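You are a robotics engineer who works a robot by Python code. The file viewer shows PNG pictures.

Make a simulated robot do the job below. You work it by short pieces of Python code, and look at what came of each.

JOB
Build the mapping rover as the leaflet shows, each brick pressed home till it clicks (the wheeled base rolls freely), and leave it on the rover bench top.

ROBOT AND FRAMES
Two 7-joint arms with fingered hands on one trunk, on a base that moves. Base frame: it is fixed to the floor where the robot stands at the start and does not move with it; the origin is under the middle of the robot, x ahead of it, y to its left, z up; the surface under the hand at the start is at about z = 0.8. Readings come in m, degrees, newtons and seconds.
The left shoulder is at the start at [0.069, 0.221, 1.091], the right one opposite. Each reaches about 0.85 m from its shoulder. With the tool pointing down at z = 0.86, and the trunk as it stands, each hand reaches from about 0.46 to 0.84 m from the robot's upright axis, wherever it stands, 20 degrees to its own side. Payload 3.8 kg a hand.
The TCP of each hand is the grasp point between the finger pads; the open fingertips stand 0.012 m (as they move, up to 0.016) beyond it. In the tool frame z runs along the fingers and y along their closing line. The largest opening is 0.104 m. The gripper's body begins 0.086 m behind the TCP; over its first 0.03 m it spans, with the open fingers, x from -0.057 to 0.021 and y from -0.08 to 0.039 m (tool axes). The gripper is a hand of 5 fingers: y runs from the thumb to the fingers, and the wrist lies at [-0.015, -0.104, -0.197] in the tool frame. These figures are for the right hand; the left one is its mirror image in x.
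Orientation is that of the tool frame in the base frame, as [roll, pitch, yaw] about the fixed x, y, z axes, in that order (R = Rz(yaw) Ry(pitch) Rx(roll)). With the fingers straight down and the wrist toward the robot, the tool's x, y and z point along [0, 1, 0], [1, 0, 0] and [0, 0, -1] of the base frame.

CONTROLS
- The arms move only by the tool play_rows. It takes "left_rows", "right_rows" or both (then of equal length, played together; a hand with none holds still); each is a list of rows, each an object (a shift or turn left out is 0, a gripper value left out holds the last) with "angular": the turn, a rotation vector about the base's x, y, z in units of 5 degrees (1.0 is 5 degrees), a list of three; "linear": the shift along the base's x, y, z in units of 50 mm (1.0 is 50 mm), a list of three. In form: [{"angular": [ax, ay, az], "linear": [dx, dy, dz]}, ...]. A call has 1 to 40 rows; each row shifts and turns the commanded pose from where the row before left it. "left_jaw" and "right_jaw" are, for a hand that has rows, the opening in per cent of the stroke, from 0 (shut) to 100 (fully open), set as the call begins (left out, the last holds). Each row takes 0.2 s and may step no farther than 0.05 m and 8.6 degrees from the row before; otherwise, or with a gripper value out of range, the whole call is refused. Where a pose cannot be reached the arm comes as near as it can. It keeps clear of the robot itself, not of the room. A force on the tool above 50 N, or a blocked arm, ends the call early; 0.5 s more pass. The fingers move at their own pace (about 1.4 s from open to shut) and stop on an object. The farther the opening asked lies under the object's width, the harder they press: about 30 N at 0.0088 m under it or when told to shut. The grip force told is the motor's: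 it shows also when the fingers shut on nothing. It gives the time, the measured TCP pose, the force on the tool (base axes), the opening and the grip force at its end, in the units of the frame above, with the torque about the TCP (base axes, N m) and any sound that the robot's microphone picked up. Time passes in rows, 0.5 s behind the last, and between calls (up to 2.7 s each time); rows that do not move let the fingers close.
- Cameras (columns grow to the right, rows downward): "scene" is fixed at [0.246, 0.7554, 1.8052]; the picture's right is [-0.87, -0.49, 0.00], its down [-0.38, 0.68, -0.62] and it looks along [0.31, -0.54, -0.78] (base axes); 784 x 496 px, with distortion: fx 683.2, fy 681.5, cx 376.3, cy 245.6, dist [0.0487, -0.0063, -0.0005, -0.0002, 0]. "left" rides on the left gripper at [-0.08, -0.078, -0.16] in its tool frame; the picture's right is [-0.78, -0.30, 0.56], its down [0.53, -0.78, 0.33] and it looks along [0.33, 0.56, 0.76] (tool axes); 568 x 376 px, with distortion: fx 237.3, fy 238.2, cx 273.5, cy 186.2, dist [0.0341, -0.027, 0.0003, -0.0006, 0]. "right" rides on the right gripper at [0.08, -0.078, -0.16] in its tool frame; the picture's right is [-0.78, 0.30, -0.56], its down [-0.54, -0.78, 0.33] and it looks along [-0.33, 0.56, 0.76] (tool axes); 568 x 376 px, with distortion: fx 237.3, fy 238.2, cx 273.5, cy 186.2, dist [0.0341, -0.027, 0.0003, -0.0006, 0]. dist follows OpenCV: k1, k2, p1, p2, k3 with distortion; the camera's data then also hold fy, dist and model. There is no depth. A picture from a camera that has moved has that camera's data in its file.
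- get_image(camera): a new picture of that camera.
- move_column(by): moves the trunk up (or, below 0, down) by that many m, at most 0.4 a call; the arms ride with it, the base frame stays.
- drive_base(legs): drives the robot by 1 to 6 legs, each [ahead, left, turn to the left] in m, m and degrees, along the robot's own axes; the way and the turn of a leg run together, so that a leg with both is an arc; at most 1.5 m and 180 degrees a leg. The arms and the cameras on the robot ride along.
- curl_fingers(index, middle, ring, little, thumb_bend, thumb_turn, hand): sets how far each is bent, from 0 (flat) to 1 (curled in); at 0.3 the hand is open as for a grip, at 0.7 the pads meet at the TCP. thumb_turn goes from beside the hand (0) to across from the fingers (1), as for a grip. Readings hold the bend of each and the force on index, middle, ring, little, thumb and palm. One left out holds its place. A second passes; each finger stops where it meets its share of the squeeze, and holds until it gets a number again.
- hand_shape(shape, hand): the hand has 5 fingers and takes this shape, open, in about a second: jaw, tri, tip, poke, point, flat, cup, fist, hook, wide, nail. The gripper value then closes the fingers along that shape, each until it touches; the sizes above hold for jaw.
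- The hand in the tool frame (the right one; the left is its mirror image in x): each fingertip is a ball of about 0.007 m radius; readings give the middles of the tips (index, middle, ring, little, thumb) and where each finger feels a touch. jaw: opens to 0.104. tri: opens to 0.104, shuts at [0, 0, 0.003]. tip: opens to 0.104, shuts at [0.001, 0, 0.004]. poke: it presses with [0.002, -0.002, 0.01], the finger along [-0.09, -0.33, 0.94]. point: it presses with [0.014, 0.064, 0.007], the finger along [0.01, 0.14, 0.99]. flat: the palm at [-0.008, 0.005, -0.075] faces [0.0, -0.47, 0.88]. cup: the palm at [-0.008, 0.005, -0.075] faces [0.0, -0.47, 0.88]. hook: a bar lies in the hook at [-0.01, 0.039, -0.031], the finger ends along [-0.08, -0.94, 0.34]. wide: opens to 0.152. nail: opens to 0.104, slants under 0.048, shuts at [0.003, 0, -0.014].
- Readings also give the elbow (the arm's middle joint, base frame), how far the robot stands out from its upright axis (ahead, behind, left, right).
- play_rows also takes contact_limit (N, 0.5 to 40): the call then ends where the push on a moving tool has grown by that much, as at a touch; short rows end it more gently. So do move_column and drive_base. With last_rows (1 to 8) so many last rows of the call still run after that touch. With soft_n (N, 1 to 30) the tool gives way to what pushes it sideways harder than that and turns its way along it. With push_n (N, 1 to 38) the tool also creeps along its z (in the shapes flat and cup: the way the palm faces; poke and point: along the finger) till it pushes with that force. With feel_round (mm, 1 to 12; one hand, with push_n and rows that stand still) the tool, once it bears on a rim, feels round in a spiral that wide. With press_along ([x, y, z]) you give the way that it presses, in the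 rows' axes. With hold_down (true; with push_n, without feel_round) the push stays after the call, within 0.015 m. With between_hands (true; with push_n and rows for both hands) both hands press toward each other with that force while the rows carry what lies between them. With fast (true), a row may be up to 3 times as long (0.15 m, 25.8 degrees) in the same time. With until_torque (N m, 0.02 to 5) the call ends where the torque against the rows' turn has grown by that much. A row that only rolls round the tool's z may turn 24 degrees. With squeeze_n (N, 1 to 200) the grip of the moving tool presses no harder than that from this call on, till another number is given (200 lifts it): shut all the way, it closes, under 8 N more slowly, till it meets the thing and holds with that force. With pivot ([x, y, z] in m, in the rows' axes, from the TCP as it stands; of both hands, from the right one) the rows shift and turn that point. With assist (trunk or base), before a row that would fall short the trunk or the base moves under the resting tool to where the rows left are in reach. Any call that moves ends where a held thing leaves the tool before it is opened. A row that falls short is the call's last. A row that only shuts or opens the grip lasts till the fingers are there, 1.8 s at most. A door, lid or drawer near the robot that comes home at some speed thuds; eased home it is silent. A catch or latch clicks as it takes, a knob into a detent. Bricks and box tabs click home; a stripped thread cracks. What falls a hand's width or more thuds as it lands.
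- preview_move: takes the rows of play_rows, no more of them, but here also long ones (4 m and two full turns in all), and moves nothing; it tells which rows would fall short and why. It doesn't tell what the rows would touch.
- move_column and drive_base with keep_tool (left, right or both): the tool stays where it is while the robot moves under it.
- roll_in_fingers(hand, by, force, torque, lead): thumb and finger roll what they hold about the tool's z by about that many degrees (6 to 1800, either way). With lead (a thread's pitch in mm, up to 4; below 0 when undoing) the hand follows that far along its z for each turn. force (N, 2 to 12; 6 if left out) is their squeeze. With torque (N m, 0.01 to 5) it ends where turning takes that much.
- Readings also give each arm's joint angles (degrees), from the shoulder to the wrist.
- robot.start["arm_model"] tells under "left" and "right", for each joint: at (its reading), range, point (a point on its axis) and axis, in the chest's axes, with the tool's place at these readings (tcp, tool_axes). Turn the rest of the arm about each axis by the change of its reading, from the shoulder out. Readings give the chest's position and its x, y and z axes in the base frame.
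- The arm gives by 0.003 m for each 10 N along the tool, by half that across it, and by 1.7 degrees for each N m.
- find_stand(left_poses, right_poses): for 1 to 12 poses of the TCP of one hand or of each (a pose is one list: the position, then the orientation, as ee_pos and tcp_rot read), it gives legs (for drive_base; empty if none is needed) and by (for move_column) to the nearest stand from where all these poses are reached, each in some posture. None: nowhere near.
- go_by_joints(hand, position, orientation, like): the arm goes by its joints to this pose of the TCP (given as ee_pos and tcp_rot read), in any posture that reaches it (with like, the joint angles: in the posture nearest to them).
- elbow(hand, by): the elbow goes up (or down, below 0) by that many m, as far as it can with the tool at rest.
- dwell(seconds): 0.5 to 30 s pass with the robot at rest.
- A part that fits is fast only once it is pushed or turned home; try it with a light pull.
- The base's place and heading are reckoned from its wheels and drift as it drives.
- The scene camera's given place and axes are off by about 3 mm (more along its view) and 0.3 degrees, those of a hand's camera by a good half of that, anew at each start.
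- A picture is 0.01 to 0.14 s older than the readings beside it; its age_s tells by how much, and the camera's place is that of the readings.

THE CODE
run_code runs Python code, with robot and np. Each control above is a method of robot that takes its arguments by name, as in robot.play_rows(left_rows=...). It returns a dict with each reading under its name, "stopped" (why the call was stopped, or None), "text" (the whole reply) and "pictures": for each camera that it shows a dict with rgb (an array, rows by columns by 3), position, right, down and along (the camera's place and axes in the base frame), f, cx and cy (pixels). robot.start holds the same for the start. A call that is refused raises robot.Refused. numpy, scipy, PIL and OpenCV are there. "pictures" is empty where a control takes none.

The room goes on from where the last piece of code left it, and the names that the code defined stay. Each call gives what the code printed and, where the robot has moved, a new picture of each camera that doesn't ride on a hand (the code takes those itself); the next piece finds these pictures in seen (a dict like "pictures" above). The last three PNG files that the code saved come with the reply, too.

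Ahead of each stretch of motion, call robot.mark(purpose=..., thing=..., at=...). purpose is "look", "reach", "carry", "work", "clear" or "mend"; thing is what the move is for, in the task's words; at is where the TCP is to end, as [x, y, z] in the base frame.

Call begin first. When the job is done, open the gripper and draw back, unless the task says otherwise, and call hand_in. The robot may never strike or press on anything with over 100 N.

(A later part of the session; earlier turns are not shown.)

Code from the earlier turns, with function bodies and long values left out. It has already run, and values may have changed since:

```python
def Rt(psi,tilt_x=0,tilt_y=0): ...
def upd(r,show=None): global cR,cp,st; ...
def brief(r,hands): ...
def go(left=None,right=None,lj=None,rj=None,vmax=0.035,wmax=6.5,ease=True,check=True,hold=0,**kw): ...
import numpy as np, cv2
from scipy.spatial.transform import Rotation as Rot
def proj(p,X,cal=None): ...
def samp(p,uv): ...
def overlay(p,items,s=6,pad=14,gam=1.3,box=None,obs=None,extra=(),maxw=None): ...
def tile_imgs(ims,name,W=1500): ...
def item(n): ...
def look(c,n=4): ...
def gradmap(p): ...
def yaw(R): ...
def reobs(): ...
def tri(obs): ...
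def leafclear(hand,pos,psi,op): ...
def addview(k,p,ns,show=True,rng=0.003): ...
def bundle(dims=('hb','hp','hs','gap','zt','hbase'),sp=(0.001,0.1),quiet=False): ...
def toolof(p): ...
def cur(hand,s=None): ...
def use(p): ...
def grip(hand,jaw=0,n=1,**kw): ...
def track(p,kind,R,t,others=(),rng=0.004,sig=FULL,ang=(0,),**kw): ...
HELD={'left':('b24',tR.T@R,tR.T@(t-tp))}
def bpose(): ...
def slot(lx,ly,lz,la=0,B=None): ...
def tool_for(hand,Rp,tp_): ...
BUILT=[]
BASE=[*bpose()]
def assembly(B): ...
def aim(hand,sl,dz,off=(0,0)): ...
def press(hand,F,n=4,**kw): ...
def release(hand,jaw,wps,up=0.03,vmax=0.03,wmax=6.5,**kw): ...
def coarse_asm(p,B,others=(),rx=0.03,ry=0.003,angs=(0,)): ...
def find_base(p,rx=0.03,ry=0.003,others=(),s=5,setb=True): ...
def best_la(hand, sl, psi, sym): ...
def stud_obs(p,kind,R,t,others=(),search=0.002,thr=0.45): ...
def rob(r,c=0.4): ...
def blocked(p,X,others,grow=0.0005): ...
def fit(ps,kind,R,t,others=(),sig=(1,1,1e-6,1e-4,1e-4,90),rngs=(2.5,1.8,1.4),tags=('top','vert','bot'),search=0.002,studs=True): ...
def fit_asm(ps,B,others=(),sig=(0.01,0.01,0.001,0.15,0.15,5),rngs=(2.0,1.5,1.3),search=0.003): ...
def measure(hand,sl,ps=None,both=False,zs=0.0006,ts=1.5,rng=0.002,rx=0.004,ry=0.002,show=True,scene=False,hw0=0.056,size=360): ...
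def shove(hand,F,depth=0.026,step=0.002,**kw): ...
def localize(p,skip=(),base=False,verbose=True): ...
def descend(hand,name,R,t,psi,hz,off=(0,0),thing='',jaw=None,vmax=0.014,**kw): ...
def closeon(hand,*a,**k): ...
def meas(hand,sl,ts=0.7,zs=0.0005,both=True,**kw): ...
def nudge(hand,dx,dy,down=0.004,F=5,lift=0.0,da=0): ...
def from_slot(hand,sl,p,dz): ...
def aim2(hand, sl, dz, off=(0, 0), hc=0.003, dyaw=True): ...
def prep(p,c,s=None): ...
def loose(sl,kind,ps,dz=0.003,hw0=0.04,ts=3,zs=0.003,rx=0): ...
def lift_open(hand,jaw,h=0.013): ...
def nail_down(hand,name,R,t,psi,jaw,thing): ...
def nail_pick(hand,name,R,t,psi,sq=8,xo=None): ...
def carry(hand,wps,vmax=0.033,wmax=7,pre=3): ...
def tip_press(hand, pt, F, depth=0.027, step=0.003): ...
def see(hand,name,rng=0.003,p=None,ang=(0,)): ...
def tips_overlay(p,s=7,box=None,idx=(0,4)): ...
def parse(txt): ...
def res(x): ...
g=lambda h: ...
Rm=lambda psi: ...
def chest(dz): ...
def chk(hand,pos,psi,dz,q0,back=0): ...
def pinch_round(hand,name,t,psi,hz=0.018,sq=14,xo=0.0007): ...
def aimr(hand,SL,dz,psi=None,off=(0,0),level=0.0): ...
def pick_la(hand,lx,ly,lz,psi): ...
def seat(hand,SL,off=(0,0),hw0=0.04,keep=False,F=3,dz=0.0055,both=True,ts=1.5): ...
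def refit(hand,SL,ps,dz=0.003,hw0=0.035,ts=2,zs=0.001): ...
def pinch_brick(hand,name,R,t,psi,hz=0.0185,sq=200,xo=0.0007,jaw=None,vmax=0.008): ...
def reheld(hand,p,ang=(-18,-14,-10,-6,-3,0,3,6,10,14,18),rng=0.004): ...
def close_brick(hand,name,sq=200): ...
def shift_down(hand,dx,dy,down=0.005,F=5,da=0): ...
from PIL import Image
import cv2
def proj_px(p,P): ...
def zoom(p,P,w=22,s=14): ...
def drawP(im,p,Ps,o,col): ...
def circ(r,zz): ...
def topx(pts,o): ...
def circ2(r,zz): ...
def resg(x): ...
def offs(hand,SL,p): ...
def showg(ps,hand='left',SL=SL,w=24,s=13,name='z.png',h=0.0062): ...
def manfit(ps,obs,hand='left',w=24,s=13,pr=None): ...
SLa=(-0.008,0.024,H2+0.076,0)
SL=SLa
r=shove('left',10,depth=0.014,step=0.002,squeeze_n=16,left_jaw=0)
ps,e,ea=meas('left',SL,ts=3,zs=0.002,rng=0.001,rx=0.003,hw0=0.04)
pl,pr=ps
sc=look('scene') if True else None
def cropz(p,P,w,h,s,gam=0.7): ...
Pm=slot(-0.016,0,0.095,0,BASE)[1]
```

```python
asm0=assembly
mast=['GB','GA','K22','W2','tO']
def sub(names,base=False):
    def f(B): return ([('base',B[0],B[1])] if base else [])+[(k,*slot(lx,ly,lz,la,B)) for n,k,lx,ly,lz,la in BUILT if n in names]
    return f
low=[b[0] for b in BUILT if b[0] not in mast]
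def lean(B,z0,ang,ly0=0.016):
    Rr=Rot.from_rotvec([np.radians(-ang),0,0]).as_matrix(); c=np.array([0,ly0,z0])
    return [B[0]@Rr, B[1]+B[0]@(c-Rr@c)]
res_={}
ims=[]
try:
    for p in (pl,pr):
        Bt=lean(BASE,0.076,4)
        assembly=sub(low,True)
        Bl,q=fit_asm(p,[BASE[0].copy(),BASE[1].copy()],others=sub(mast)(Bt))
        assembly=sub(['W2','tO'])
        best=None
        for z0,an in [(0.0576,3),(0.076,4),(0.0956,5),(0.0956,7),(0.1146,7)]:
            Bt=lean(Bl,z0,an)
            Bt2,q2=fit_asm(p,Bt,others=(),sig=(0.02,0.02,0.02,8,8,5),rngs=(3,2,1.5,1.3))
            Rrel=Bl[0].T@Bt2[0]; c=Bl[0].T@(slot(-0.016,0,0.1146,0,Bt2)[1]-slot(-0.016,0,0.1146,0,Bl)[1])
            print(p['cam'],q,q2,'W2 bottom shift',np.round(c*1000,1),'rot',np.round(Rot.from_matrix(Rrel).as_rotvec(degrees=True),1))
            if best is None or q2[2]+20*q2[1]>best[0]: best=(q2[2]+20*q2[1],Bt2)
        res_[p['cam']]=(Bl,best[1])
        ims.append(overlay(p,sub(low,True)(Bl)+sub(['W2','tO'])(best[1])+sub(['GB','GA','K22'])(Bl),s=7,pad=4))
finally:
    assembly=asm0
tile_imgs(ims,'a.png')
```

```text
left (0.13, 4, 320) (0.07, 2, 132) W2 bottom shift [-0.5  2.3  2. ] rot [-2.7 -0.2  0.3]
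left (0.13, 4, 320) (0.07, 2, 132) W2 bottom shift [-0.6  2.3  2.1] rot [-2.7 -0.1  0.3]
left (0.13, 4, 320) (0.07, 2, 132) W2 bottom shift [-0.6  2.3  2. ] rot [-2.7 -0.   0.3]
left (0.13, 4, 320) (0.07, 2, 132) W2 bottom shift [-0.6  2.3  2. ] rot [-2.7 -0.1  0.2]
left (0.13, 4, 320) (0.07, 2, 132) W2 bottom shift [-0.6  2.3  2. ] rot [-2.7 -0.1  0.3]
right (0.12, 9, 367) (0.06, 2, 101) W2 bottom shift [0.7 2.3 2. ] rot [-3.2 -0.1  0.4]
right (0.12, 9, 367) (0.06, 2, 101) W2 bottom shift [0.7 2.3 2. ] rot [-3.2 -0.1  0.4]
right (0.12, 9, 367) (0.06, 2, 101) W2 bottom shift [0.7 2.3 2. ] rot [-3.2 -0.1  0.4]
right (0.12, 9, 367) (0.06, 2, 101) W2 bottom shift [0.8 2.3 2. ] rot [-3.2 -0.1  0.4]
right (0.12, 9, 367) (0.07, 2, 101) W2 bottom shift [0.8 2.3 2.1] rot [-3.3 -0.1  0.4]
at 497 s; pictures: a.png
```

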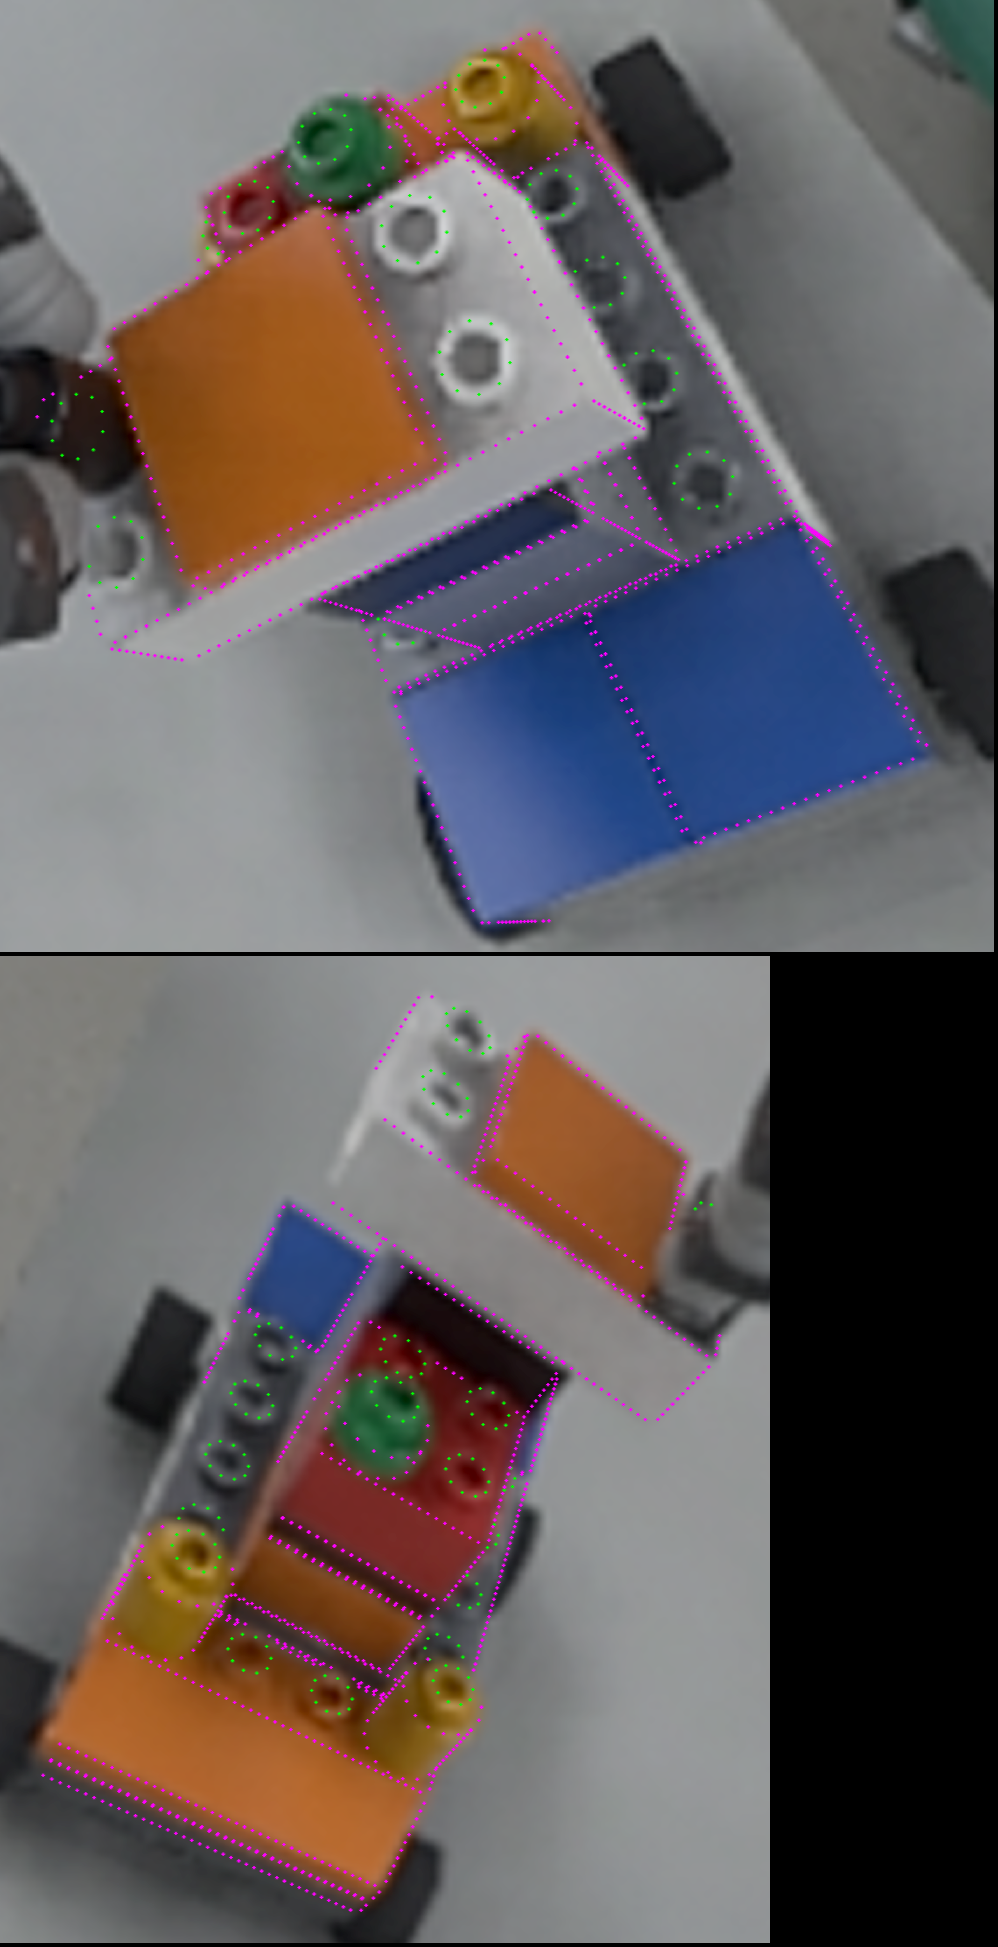

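```python
ims=[]
for p in (pl,pr,):
    Bt=res_[p['cam']][1]
    Rs,ts_=slot(-0.008,0.024,0.1336,0,Bt)
    im,o=zoom(p,ts_+[0,0,0.01],w=26,s=13)
    im=(255*(im/255.)**0.55).astype(np.uint8); im2=im.copy()
    drawP(im2,p,(Rs@circ(0.0078,0).T).T+ts_,o,(255,0,255))
    drawP(im2,p,(Rs@circ(0.0078,0.0192).T).T+ts_,o,(255,255,0))
    drawP(im2,p,(Rs@circ(0.0048,0.0232).T).T+ts_,o,(0,255,255))
    ims.append(np.hstack([im,im2]))
Image.fromarray(np.vstack(ims)).save('z.png')
Bt=res_['left'][1]; Rs,ts_=slot(-0.008,0.024,0.1336,0,Bt)
o=fit(pl,'r11',Rs,ts_,others=sub(['W2','tO'])(Bt),sig=(0.003,0.003,0.003,8,8,0.01),search=0.003)
print(np.round(Rs.T@(o[1]-ts_)*1000,1),np.round(Rot.from_matrix(Rs.T@o[0]).as_rotvec(degrees=True),1),o[-1])
Pt,Rl=toolof(pl); print('in tool',np.round(Rl.T@(ts_+Rs@[0,0,0.015]-Pt)*1000,1))
print(r['text'])
```

```text
[ 0.3  0.5 -1.4] [0.2 1.3 0.1] (0.1, [0], [11])
in tool [ 3.9 -0.2  0. ]
t: 496.6
left_ee_pos: [0.4444, 0.1113, 0.9507]
left_tcp_rot: [177.9, 0.4, -9.9]
left_ft_force: [-1.5, 0.9, 2.4]
left_torque: [-0.02, -0.01, 0.01]
left_opening: 0.0089
left_finger_force: 16.1
left_shape: tip
left_bend: [0.68, 1.0, 1.0, 1.0, 0.66, 1.0]
left_finger forces: [18.8, 0.0, 0.0, 0.0, 18.2, 0.0]
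left_fingertips: [[-0.0016, 0.01, 0.0034], [0.0082, -0.0023, -0.0575], [0.0258, -0.0039, -0.0653], [0.0371, -0.0043, -0.0708], [0.01, -0.0119, 0.0014]]
left_touch: [[0.0006, 0.0062, 0.003], -, -, -, [0.0088, -0.0081, 0.0023]]
left_joint angles: [47.4, 34.7, -31.2, 100.8, 87.5, -96.4, -53.1]
left_elbow: [0.2211, 0.3764, 1.0133]
right_ee_pos: [0.4372, -0.0699, 0.9572]
right_tcp_rot: [-179.9, 0.0, 157.2]
right_ft_force: [0.2, 0.4, -0.1]
right_torque: [-0.01, 0.0, -0.02]
right_opening: 0.0104
right_finger_force: 9.8
right_shape: tip
right_bend: [0.67, 1.0, 1.0, 1.0, 0.64, 1.0]
right_finger forces: [8.6, 0.0, 0.1, 0.0, 8.6, 0.1]
right_fingertips: [[0.0022, 0.0099, 0.0046], [-0.008, -0.0016, -0.0596], [-0.0251, -0.004, -0.0666], [-0.0364, -0.0045, -0.07], [0.0012, -0.0152, 0.003]]
right_touch: [[0.0003, 0.0054, 0.0044], -, -, -, [0.001, -0.0099, 0.0037]]
right_joint angles: [69.0, 52.5, -64.6, 116.9, 82.3, -63.6, -8.3]
right_elbow: [0.2222, -0.4371, 1.1015]
left joints allow a turn about the tool's z of: [130.0, -120.0]
trunk travel left (down, up): [-0.258, 0.198]
robot x, y, heading: [0.0002, -0.001, -0.2]
stands out: [0.535, 0.316, 0.454, 0.51]
chest position: [-0.0001, -0.0001, 1.1858]
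chest axes: [[0.9945, 0.0, -0.1043], [0.0, 1.0, 0.0], [0.1043, 0.0, 0.9945]]
heard: click, pop, pop
stopped in row 7 (left hand): the force on the tool changed by as much as was asked; the commanded pose now lies on the row's line, as far along as the tool got
at 497 s; pictures: z.png
```

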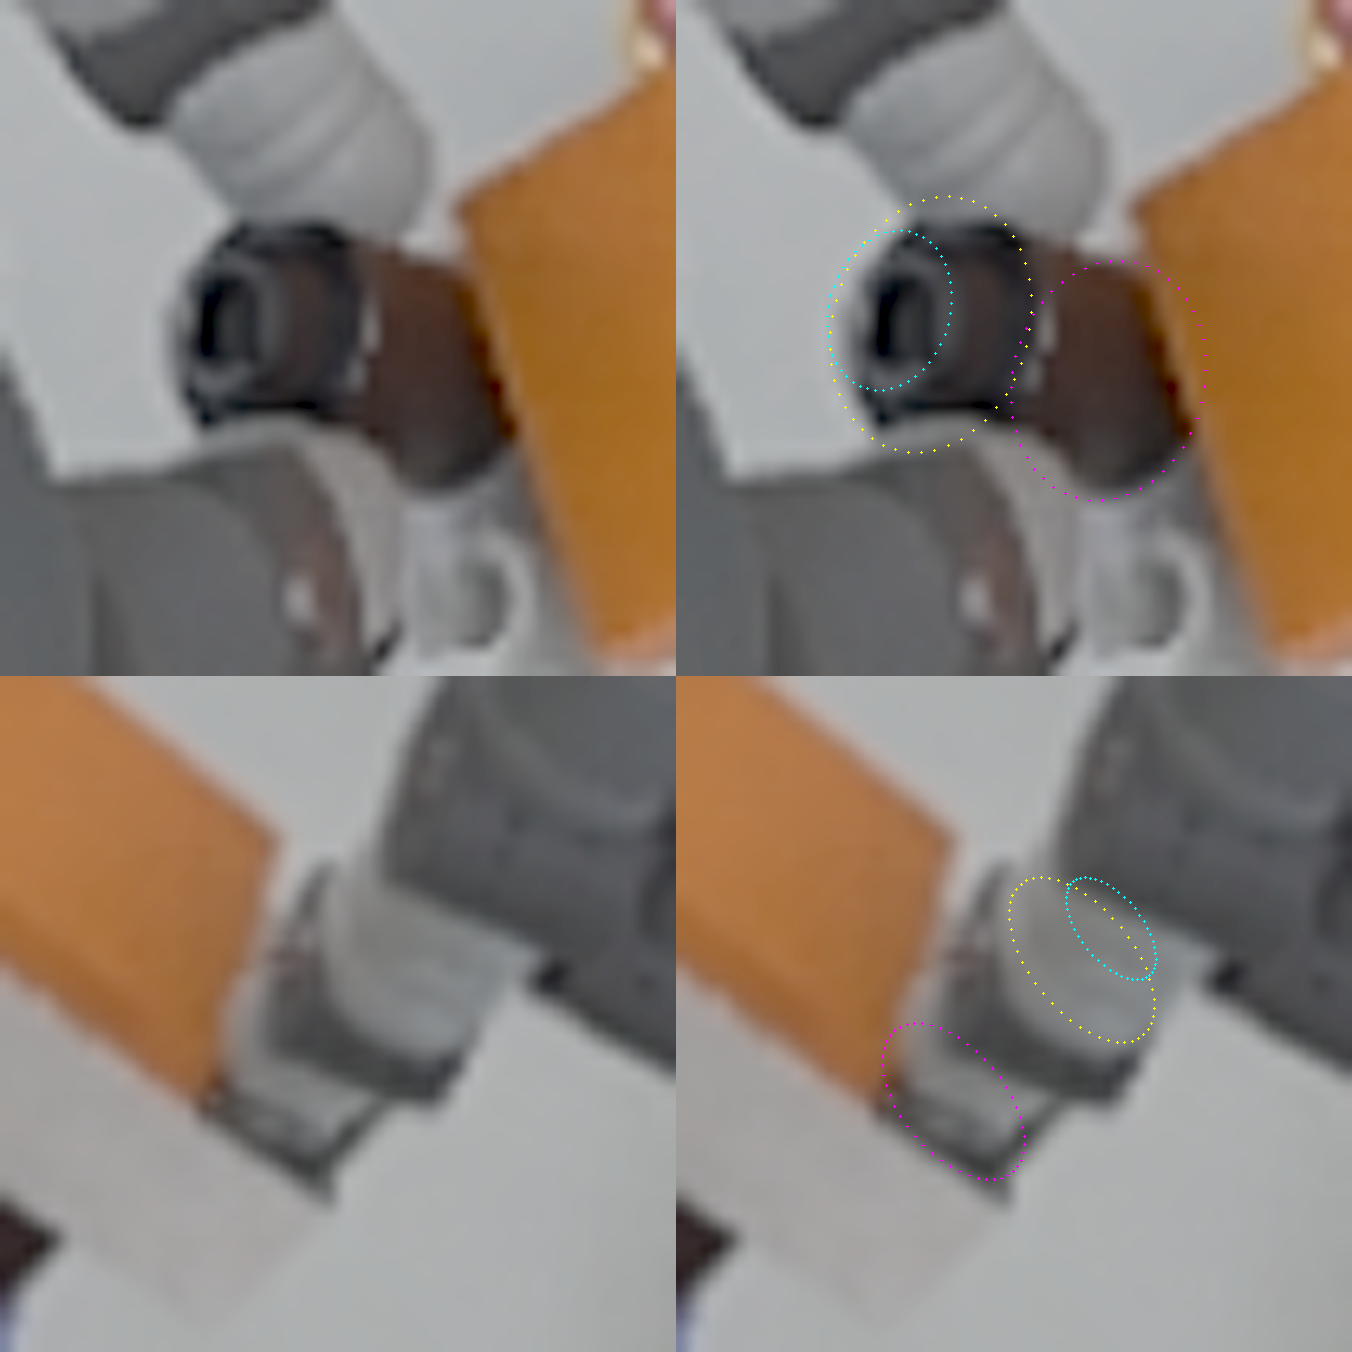

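```python
robot.mark(purpose='mend',thing='loosened mast: ease off the black round brick',at=[0.4444,0.1113,0.9507])
r=grip('left',0,n=3,squeeze_n=8)
def mastfit(ps,show=True,s=6):
    global assembly
    ims=[]; out={}
    top=[n for n in ('W2','tO') ]
    try:
        for p in ps:
            assembly=sub(low,True)
            Bl,q=fit_asm(p,[BASE[0].copy(),BASE[1].copy()],others=sub(mast+['rA','rB'])(BASE))
            assembly=sub(top)
            best=None
            for z0,an in [(0.076,0),(0.076,3),(0.076,6),(0.076,-3)]:
                Bt2,q2=fit_asm(p,lean(Bl,z0,an),others=sub(['rA','rB'])(lean(Bl,z0,an)),sig=(0.02,0.02,0.02,8,8,5),rngs=(3,2,1.5,1.3))
                sc_=q2[2]+20*q2[1]-100*q2[0]
                if best is None or sc_>best[0]: best=(sc_,Bt2,q2)
            Bt2=best[1]
            Rrel=Bl[0].T@Bt2[0]; c=Bl[0].T@(slot(-0.016,0,0.1146,0,Bt2)[1]-slot(-0.016,0,0.1146,0,Bl)[1])
            print(p['cam'],np.round(Bl[1]*1000,1),round(yaw(Bl[0]),1),q,best[2],'W2 shift',np.round(c*1000,1),'rot',np.round(Rot.from_matrix(Rrel).as_rotvec(degrees=True),1))
            out[p['cam']]=(Bl,Bt2)
            if show: ims.append(overlay(p,sub(low,True)(Bl)+sub(['W2','tO','rA','rB'])(Bt2)+sub(['GB','GA','K22'])(Bl),s=s,pad=4))
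    finally:
        assembly=asm0
    if show: tile_imgs(ims,'a.png')
    return out
ps=[look('left'),look('right')]
for q in ps: localize(q,verbose=False)
M=mastfit(ps,s=5)
```

```text
t=497.6 stopped=None
 left pos [0.4446, 0.1112, 0.9503] rot [177.9, 0.4, -9.9] psi -99.9 F [-0.4, 0.0, 2.6] T [0.03, 0.01, 0.0] open 0.0102 grip 8.0 ff [9.5, 0.0, 0.0, 0.0, 8.7, 0.0]
   tips [[-0.0021, 0.0085, 0.0025], [0.0086, -0.0013, -0.0586], [0.0107, -0.0128, 0.0014]] q [47, 35, -31, 101, 88, -96, -53]
  >> left_mean force: [-1.09, 0.1, 2.8]
  >> left_touch: [[0.0004, 0.0055, 0.0029], -, -, -, [0.009, -0.0079, 0.0014]]
  >> right_mean force: [0.05, 0.1, -0.27]
  >> right_touch: [[0.0003, 0.0058, 0.004], -, -, -, [0.0006, -0.0106, 0.0036]]
  >> left joints allow a turn about the tool's z of: [130.0, -120.0]
  >> heard: pop, click
localize: nothing
localize: nothing
left [419.4 108.6 803.1] -101.9 (0.13, 4, 311) (0.07, 3, 127) W2 shift [-0.7  2.6  2. ] rot [-2.5  0.1  0.4]
right [417.7 108.9 802.5] -101.7 (0.1, 6, 358) (0.07, 1, 109) W2 shift [-1.   2.6  0.9] rot [-3.5 -0.1  1. ]
at 498 s; pictures: scene, a.png
```

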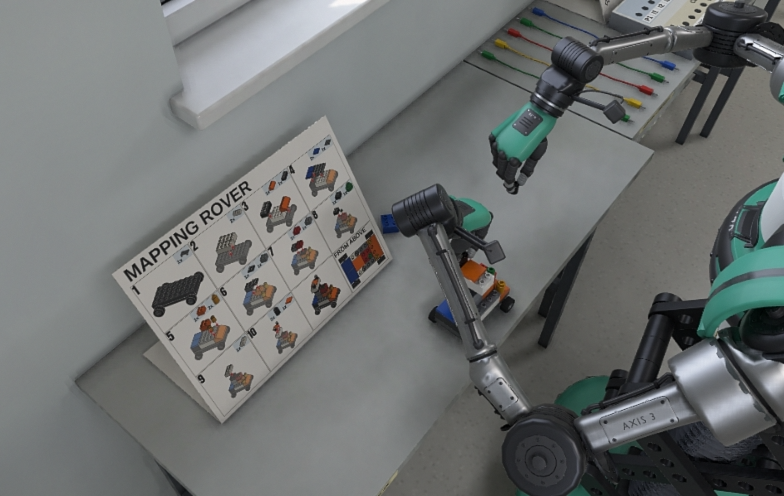

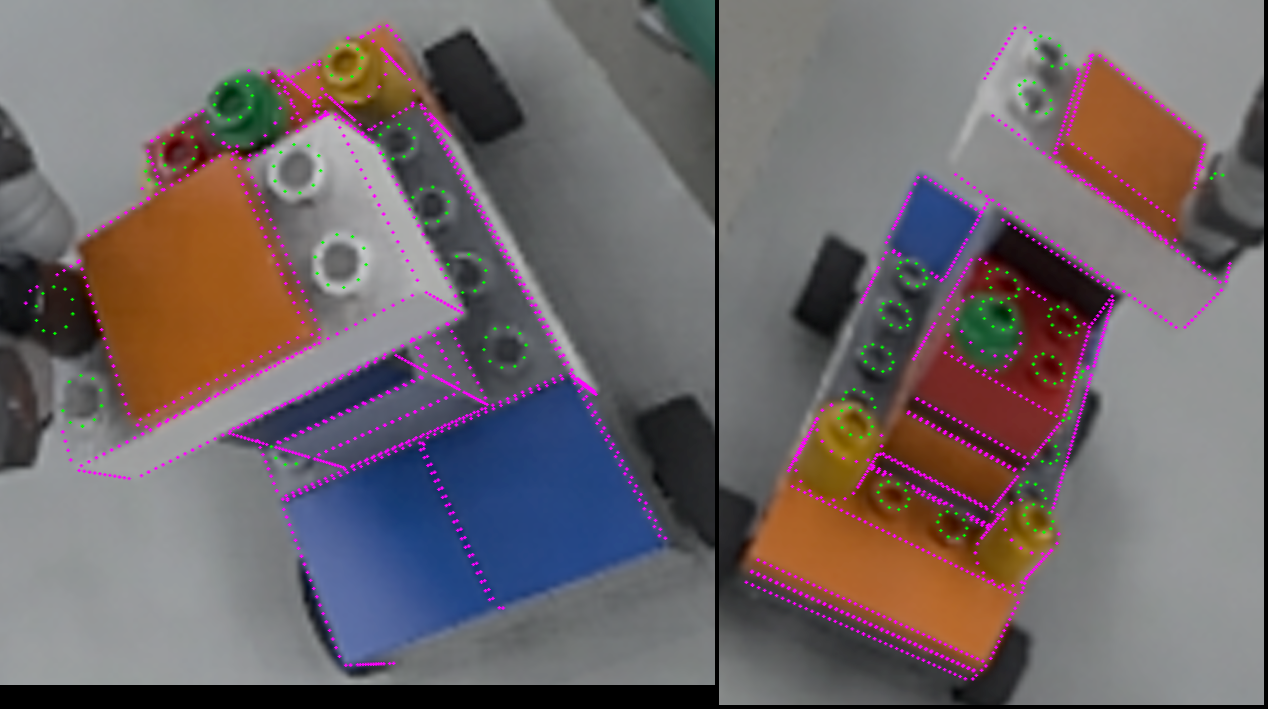

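```python
r=grip('left',0,n=2,squeeze_n=3)
r=grip('left',26,n=2)
ps=[look('left'),look('right')]
for q in ps: localize(q,verbose=False)
M=mastfit(ps,s=5)
```

```text
t=498.6 stopped=None
 left pos [0.4437, 0.1097, 0.9506] rot [178.0, 0.4, -9.9] psi -99.9 F [-0.9, 0.5, 2.5] T [0.01, 0.01, -0.07] open 0.0112 grip 3.7 ff [4.6, 0.0, 0.1, 0.0, 4.4, 0.1]
   tips [[-0.0004, 0.0117, 0.0039], [0.0093, -0.0031, -0.0564], [0.0052, -0.0137, 0.0018]] q [47, 35, -31, 101, 87, -96, -53]
  >> left_mean force: [-0.73, 0.42, 2.71]
  >> left_touch: [[0.0001, 0.0067, 0.0047], -, -, -, [0.0036, -0.008, 0.0036]]
  >> right_mean force: [0.1, 0.08, -0.23]
  >> right_touch: [[0.0007, 0.0064, 0.0039], -, -, -, [0.0008, -0.0088, 0.0032]]
  >> left joints allow a turn about the tool's z of: [130.0, -120.0]
t=500.3 stopped=None
 left pos [0.4447, 0.1103, 0.9514] rot [178.0, 0.4, -9.9] psi -99.9 F [1.3, -0.8, 1.6] T [0.03, 0.02, 0.01] open 0.0293 grip 0.0 ff [0.0, 0.0, 0.0, 0.1, 2.1, 0.0]
   tips [[-0.0003, 0.0208, 0.0041], [0.0092, -0.0041, -0.0481], [-0.0021, -0.0231, 0.0029]] q [47, 35, -31, 101, 87, -96, -53]
  >> left_mean force: [0.35, -0.16, 1.63]
  >> left_touch: [-, -, -, -, [-0.001, -0.0247, 0.0107]]
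  >> right_mean force: [0.04, 0.1, 0.07]
  >> right_touch: [[0.0014, 0.0062, 0.0044], -, -, -, [0.0008, -0.0106, 0.004]]
  >> left joints allow a turn about the tool's z of: [130.0, -120.0]
localize: nothing
localize: nothing
left [417.8 107.9 803.5] -101.6 (0.12, 1, 154) (0.12, 1, 68) W2 shift [-0.9 -0.9 -3.5] rot [ 1.4  0.8 -2.1]
right [417.5 111.  801.8] -101.7 (0.11, 6, 344) (0.07, 2, 94) W2 shift [2.2 1.4 3.3] rot [-2.4 -0.2  0.8]
at 501 s; pictures: scene, a.png
```

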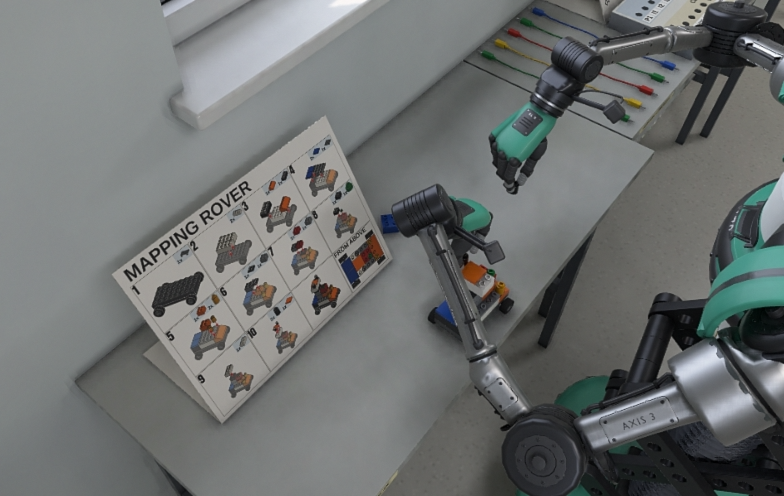

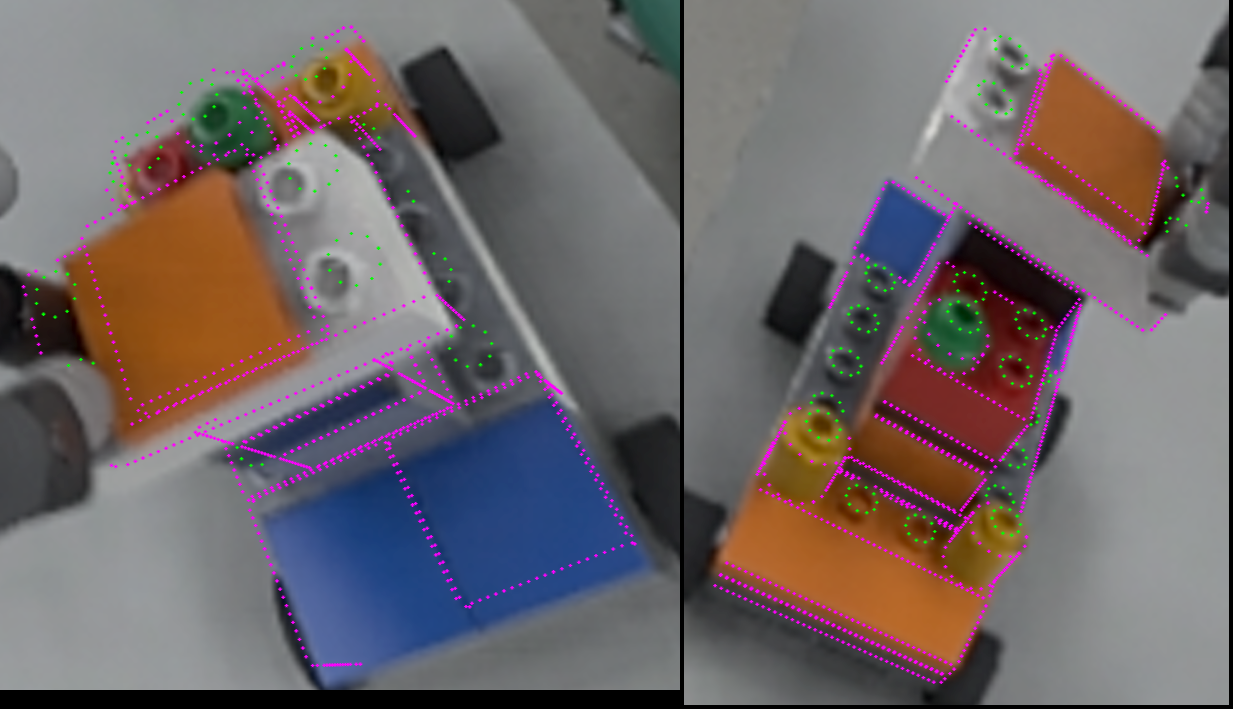

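```python
HELD.pop('left',None)
BUILT.append(('rA','r11',)+tuple(SLa))
rows=[{'linear':[0,0,0.002/0.05]},{'linear':[0,0,0.006/0.05]},{'linear':[0,0,0.008/0.05]},{'linear':[0,0,0.006/0.05]}]
r=upd(robot.play_rows(left_rows=rows)); brief(r,['left'])
ps=[look('left'),look('right')]
for q in ps: localize(q,verbose=False)
try:
    assembly=sub(low,True)
    find_base(ps[0],0.008,0.002,others=sub(mast+['rA'])(BASE))
finally: assembly=asm0
M=mastfit(ps,s=5)
```

```text
t=502.4 stopped=None
 left pos [0.4438, 0.1096, 0.9722] rot [178.1, 0.5, -9.9] psi -99.9 F [-0.2, -0.5, -0.1] T [0.01, 0.02, -0.05] open 0.0278 grip 0.1 ff [0.0, 0.0, 0.0, 0.1, 0.0, 0.1]
   tips [[-0.0003, 0.0208, 0.0041], [0.0096, -0.0029, -0.0466], [-0.0009, -0.0203, 0.0028]] q [50, 34, -30, 102, 89, -98, -51]
  >> right_touch: [[0.0016, 0.0053, 0.0045], -, -, -, [0.0002, -0.01, 0.0029]]
  >> left joints allow a turn about the tool's z of: [130.0, -200.0]
localize: nothing
localize: nothing
left base [419.6 110.1 802.3] [  -0.      0.03 -102.2 ] (0.12, 4, 239) moved [-2.5  0.  -0.8]
left [419.6 110.2 802.4] -102.2 (0.12, 4, 261) (0.08, 2, 122) W2 shift [-0.2  1.8  1.8] rot [-2.6  0.   0.4]
right [417.9 110.7 801.1] -101.8 (0.12, 8, 359) (0.08, 2, 108) W2 shift [1.7 1.7 2.8] rot [-2.4 -0.3  0.7]
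at 502 s; pictures: scene, a.png
```

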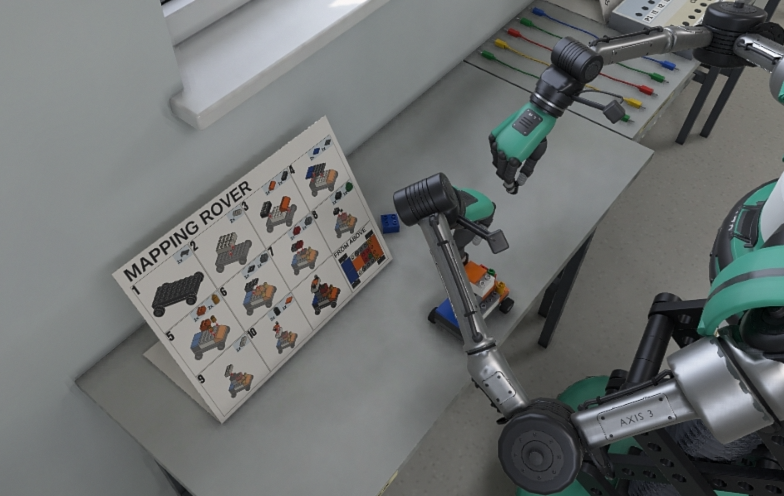

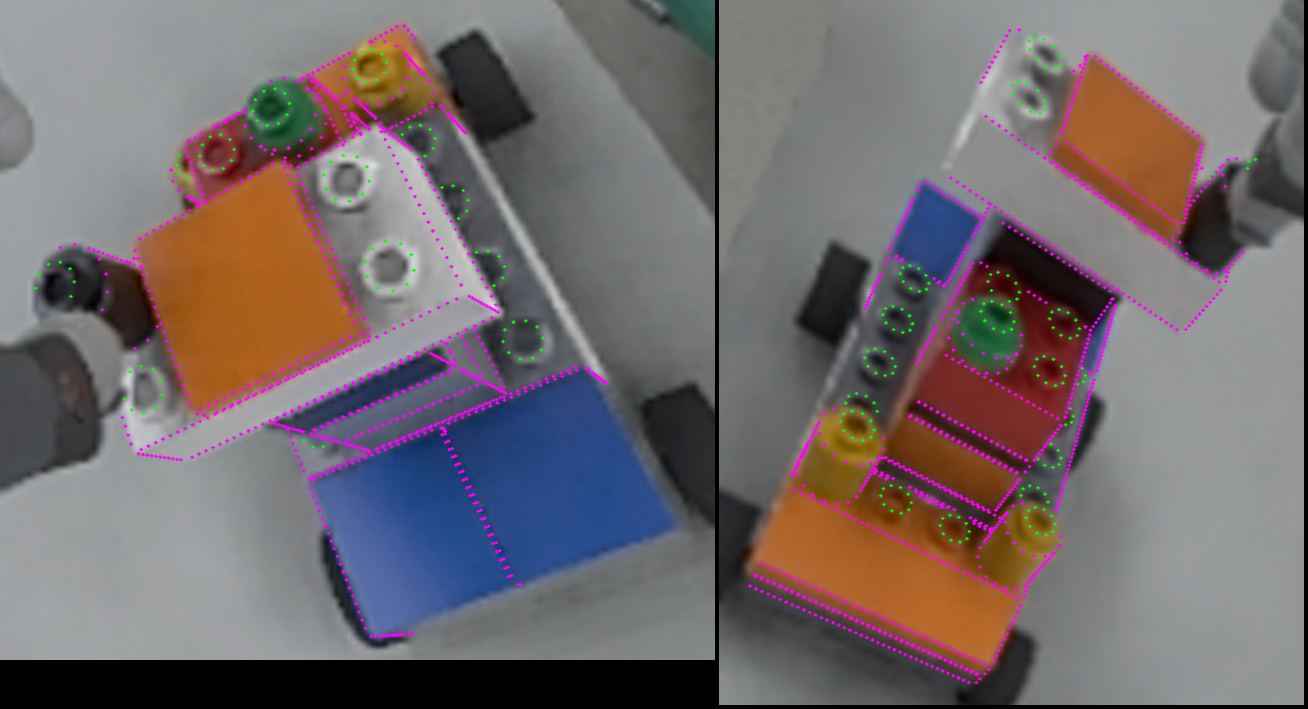

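```python
use(ps[0]); BASE[:]=M['left'][0]
pt=slot(-0.016,0.001,0.142,0,BASE)[1]
Rg=Rt(-100)
tg=pt-Rg@np.array([-0.001,-0.001,0.0115])
print(tg,cur('left')[0])
robot.mark(purpose='mend',thing='press the loosened mast home at the orange tile',at=[float(x) for x in tg-[0,0,0.004]])
r=go(left=[(tg+[0,0,0.015],Rg)],vmax=0.010)
r=upd(robot.play_rows(left_rows=[{'linear':[0,0,-0.002/0.05]}]*2+[{'linear':[0,0,-0.003/0.05]}]*6,left_jaw=0,squeeze_n=12,contact_limit=4)); brief(r,['left'])
ps=[look('left'),look('right')]
for q in ps: localize(q,verbose=False)
M=mastfit(ps,s=5)
```

```text
[0.42472833 0.12434735 0.95592407] [0.44475014 0.10932625 0.97316776]
t=503.5 stopped=None
 left pos [0.425, 0.1248, 0.9702] rot [179.9, 0.0, -10.0] psi -100.0 F [0.1, 0.1, 0.3] T [0.02, 0.01, 0.02] open 0.0278 grip 0.0 ff [0.0, 0.0, 0.0, 0.0, 0.0, 0.0]
   tips [[-0.0003, 0.0208, 0.0041], [0.0096, -0.0029, -0.0466], [-0.0009, -0.0203, 0.0028]] q [46, 38, -29, 107, 89, -98, -50]
  >> right_touch: [[0.0006, 0.0057, 0.0043], -, -, -, [-0.0002, -0.0101, 0.003]]
  >> left joints allow a turn about the tool's z of: [140.0, -220.0]
t=505.5 stopped=stopped in row 8 (left hand): the force on the tool changed by as much as was asked; the commanded pose now lies on the row's line, as far along as the tool got
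 left pos [0.4243, 0.1248, 0.9545] rot [179.9, 0.1, -10.0] psi -100.0 F [-0.9, -0.6, 0.5] T [-0.02, -0.03, 0.0] open 0.0002 grip 11.7 ff [0.1, 0.0, 0.0, 0.0, 0.1, 0.0]
   tips [[-0.0034, 0.0032, 0.0043], [0.0094, -0.0028, -0.0531], [0.0013, -0.0063, 0.0022]] q [45, 38, -30, 107, 88, -97, -51]
  >> right_touch: [[0.0014, 0.0061, 0.0037], -, -, -, [-0.0005, -0.0097, 0.0028]]
  >> left joints allow a turn about the tool's z of: [140.0, -120.0]
  >> stopped in row 8 (left hand): the force on the tool changed by as much as was asked; the commanded pose now lies on the row's line, as far along as the tool got
localize: nothing
localize: nothing
left [417.8 108.7 802.3] -102.3 (0.11, 6, 446) (0.09, 2, 103) W2 shift [-0.1  1.8  1.8] rot [-1.1 -0.5  0.5]
right [417.6 109.3 801.2] -101.7 (0.11, 9, 363) (0.08, 2, 89) W2 shift [1.1 1.5 2.4] rot [-2.8 -0.5  1. ]
at 505 s; pictures: scene, a.png
```

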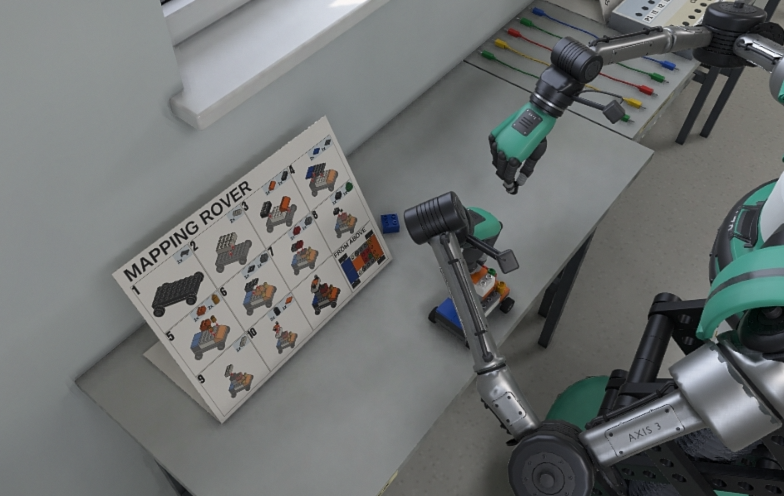

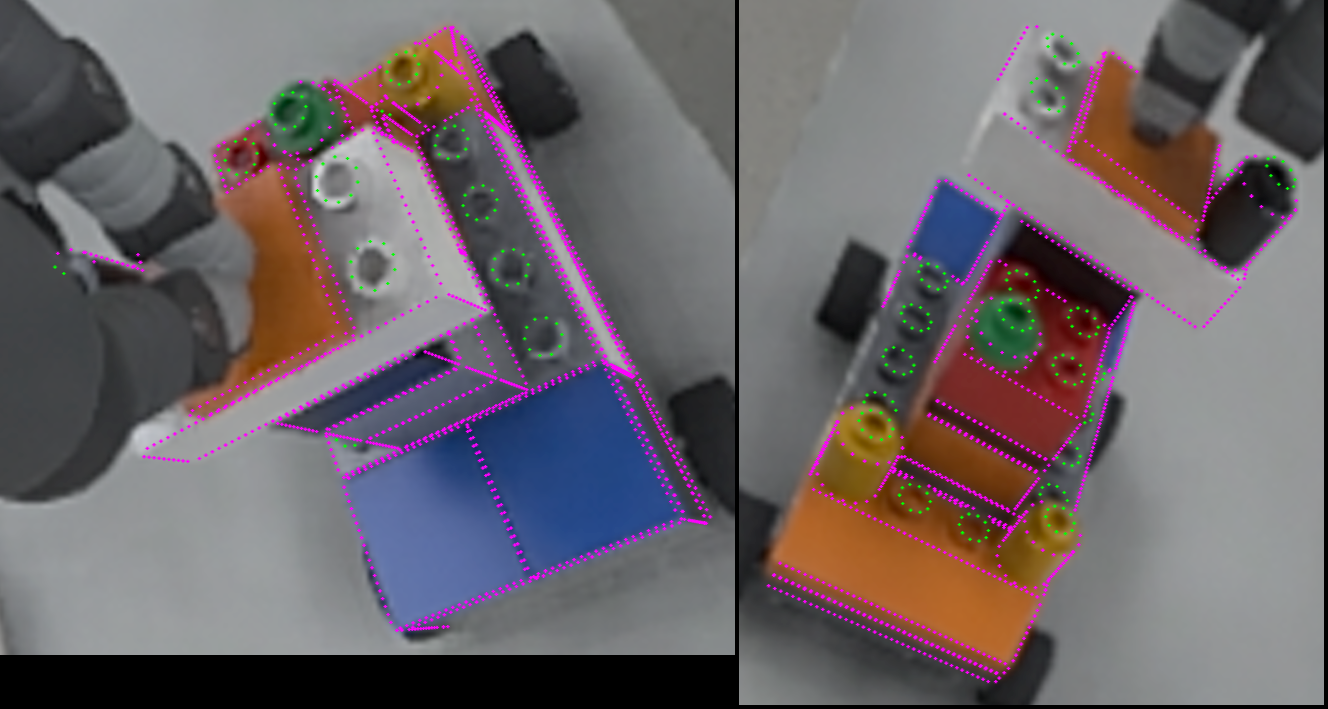

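```python
d=BASE[0]@np.array([0,-0.0025,0]); d[2]=0
rows=[{'linear':[0,0,0]}]*2+[{'linear':[float(x) for x in d/3/0.05]}]*3+[{'linear':[0,0,0]}]*3
r=upd(robot.play_rows(left_rows=rows,push_n=10,press_along=[0,0,-1])); brief(r,['left'])
ps=[look('left'),look('right')]
for q in ps: localize(q,verbose=False)
M=mastfit(ps,s=5)
```

```text
t=507.2 stopped=None
 left pos [0.4222, 0.1248, 0.9527] rot [179.7, -0.2, -9.9] psi -99.9 F [1.1, -0.4, 10.7] T [0.02, 0.0, 0.04] open 0.0002 grip 12.3 ff [0.0, 0.0, 0.1, 0.0, 0.0, 0.0]
   tips [[-0.0034, 0.0032, 0.0043], [0.0088, -0.0023, -0.0577], [0.0012, -0.0056, 0.0022]] q [44, 39, -29, 107, 88, -96, -52]
  >> left_mean force: [0.1, -0.05, 9.12]
  >> right_mean force: [0.37, -0.23, 0.0]
  >> right_touch: [[0.0009, 0.0055, 0.0041], -, -, -, [-0.0001, -0.0103, 0.0032]]
  >> left joints allow a turn about the tool's z of: [140.0, -120.0]
  >> heard: click, click
localize: nothing
localize: nothing
left [418.9 108.3 803.5] -101.8 (0.14, 7, 430) (0.08, 2, 96) W2 shift [ 0.8  0.9 -0.7] rot [ 1.  -1.6  0.1]
right [417.7 109.1 802.3] -101.6 (0.11, 10, 369) (0.06, 2, 73) W2 shift [ 2.1 -0.2  2.7] rot [ 0.4 -0.9  0.8]
at 507 s; pictures: scene, a.png
```

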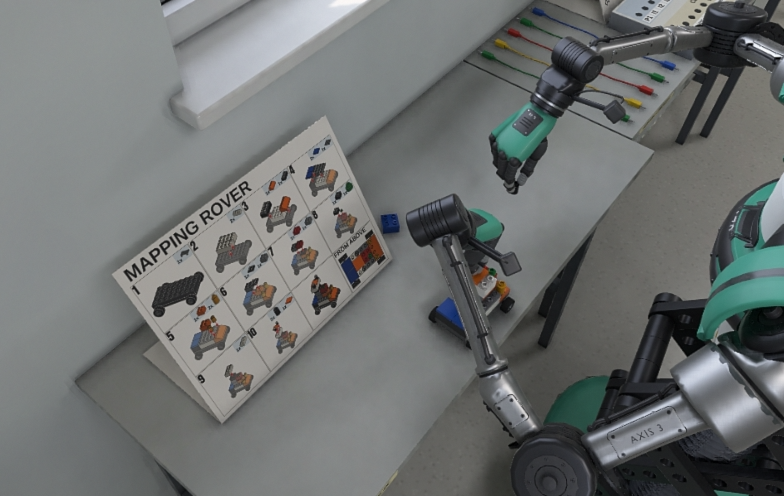

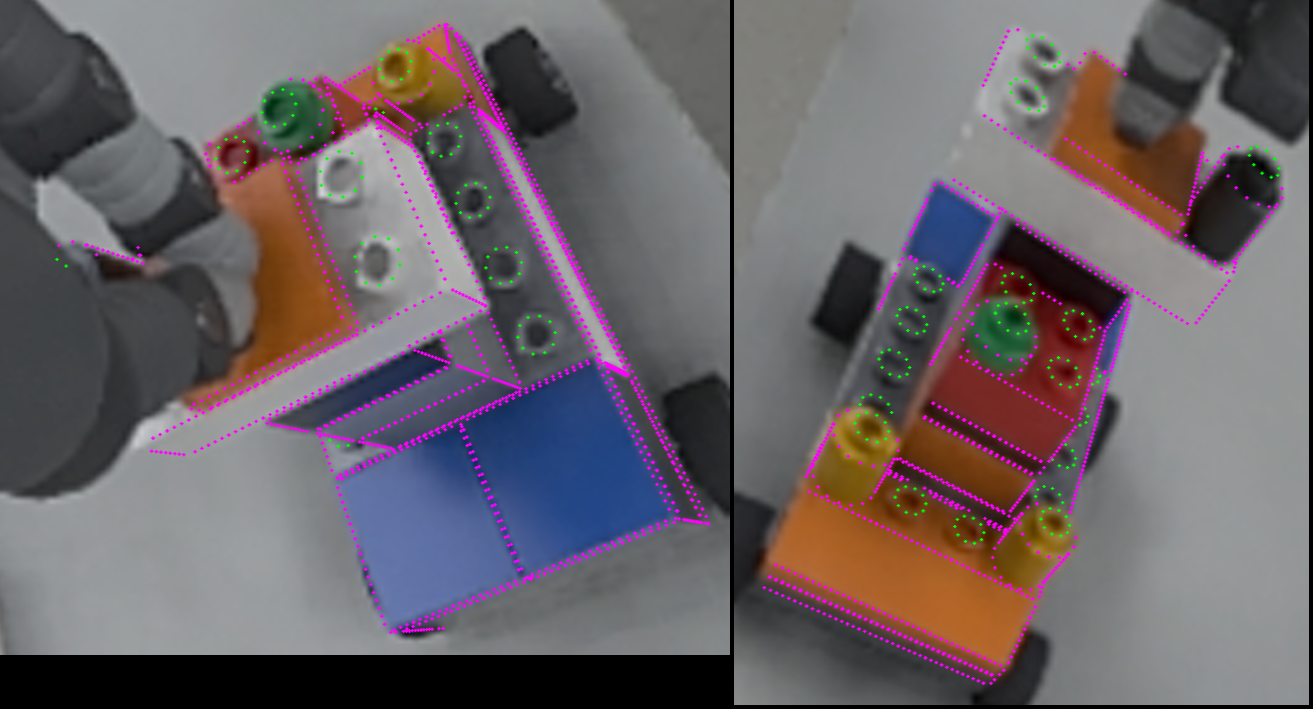

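```python
r=press('left',22,n=6)
ps=[look('left'),look('right')]
for q in ps: localize(q,verbose=False)
M=mastfit(ps,s=5)
```

```text
t=508.6 stopped=None
 left pos [0.4222, 0.1243, 0.9526] rot [179.6, -0.4, -9.9] psi -99.9 F [-0.7, 0.0, 20.2] T [0.07, 0.11, 0.02] open 0.0002 grip 12.1 ff [0.0, 0.1, 0.0, 0.0, 0.0, 0.1]
   tips [[-0.0034, 0.0032, 0.0043], [0.0088, -0.0023, -0.0577], [0.0015, -0.0056, 0.0021]] q [44, 39, -29, 107, 88, -96, -52]
  >> left_mean force: [-0.29, 0.24, 20.07]
  >> right_mean force: [0.34, -0.18, -0.27]
  >> right_touch: [[0.0002, 0.0055, 0.0046], -, -, -, [0.0005, -0.0098, 0.0029]]
  >> left joints allow a turn about the tool's z of: [140.0, -120.0]
localize: nothing
localize: nothing
left [418.2 108.7 805. ] -102.2 (0.13, 5, 380) (0.19, 2, 94) W2 shift [ 6.6  3.4 -5.3] rot [  4.5 -11.2   0.2]
right [417.9 108.6 801.9] -101.7 (0.13, 8, 371) (0.09, 2, 84) W2 shift [ 0.7 -0.   1.2] rot [-0.6 -0.9  1.4]
at 509 s; pictures: scene, a.png
```

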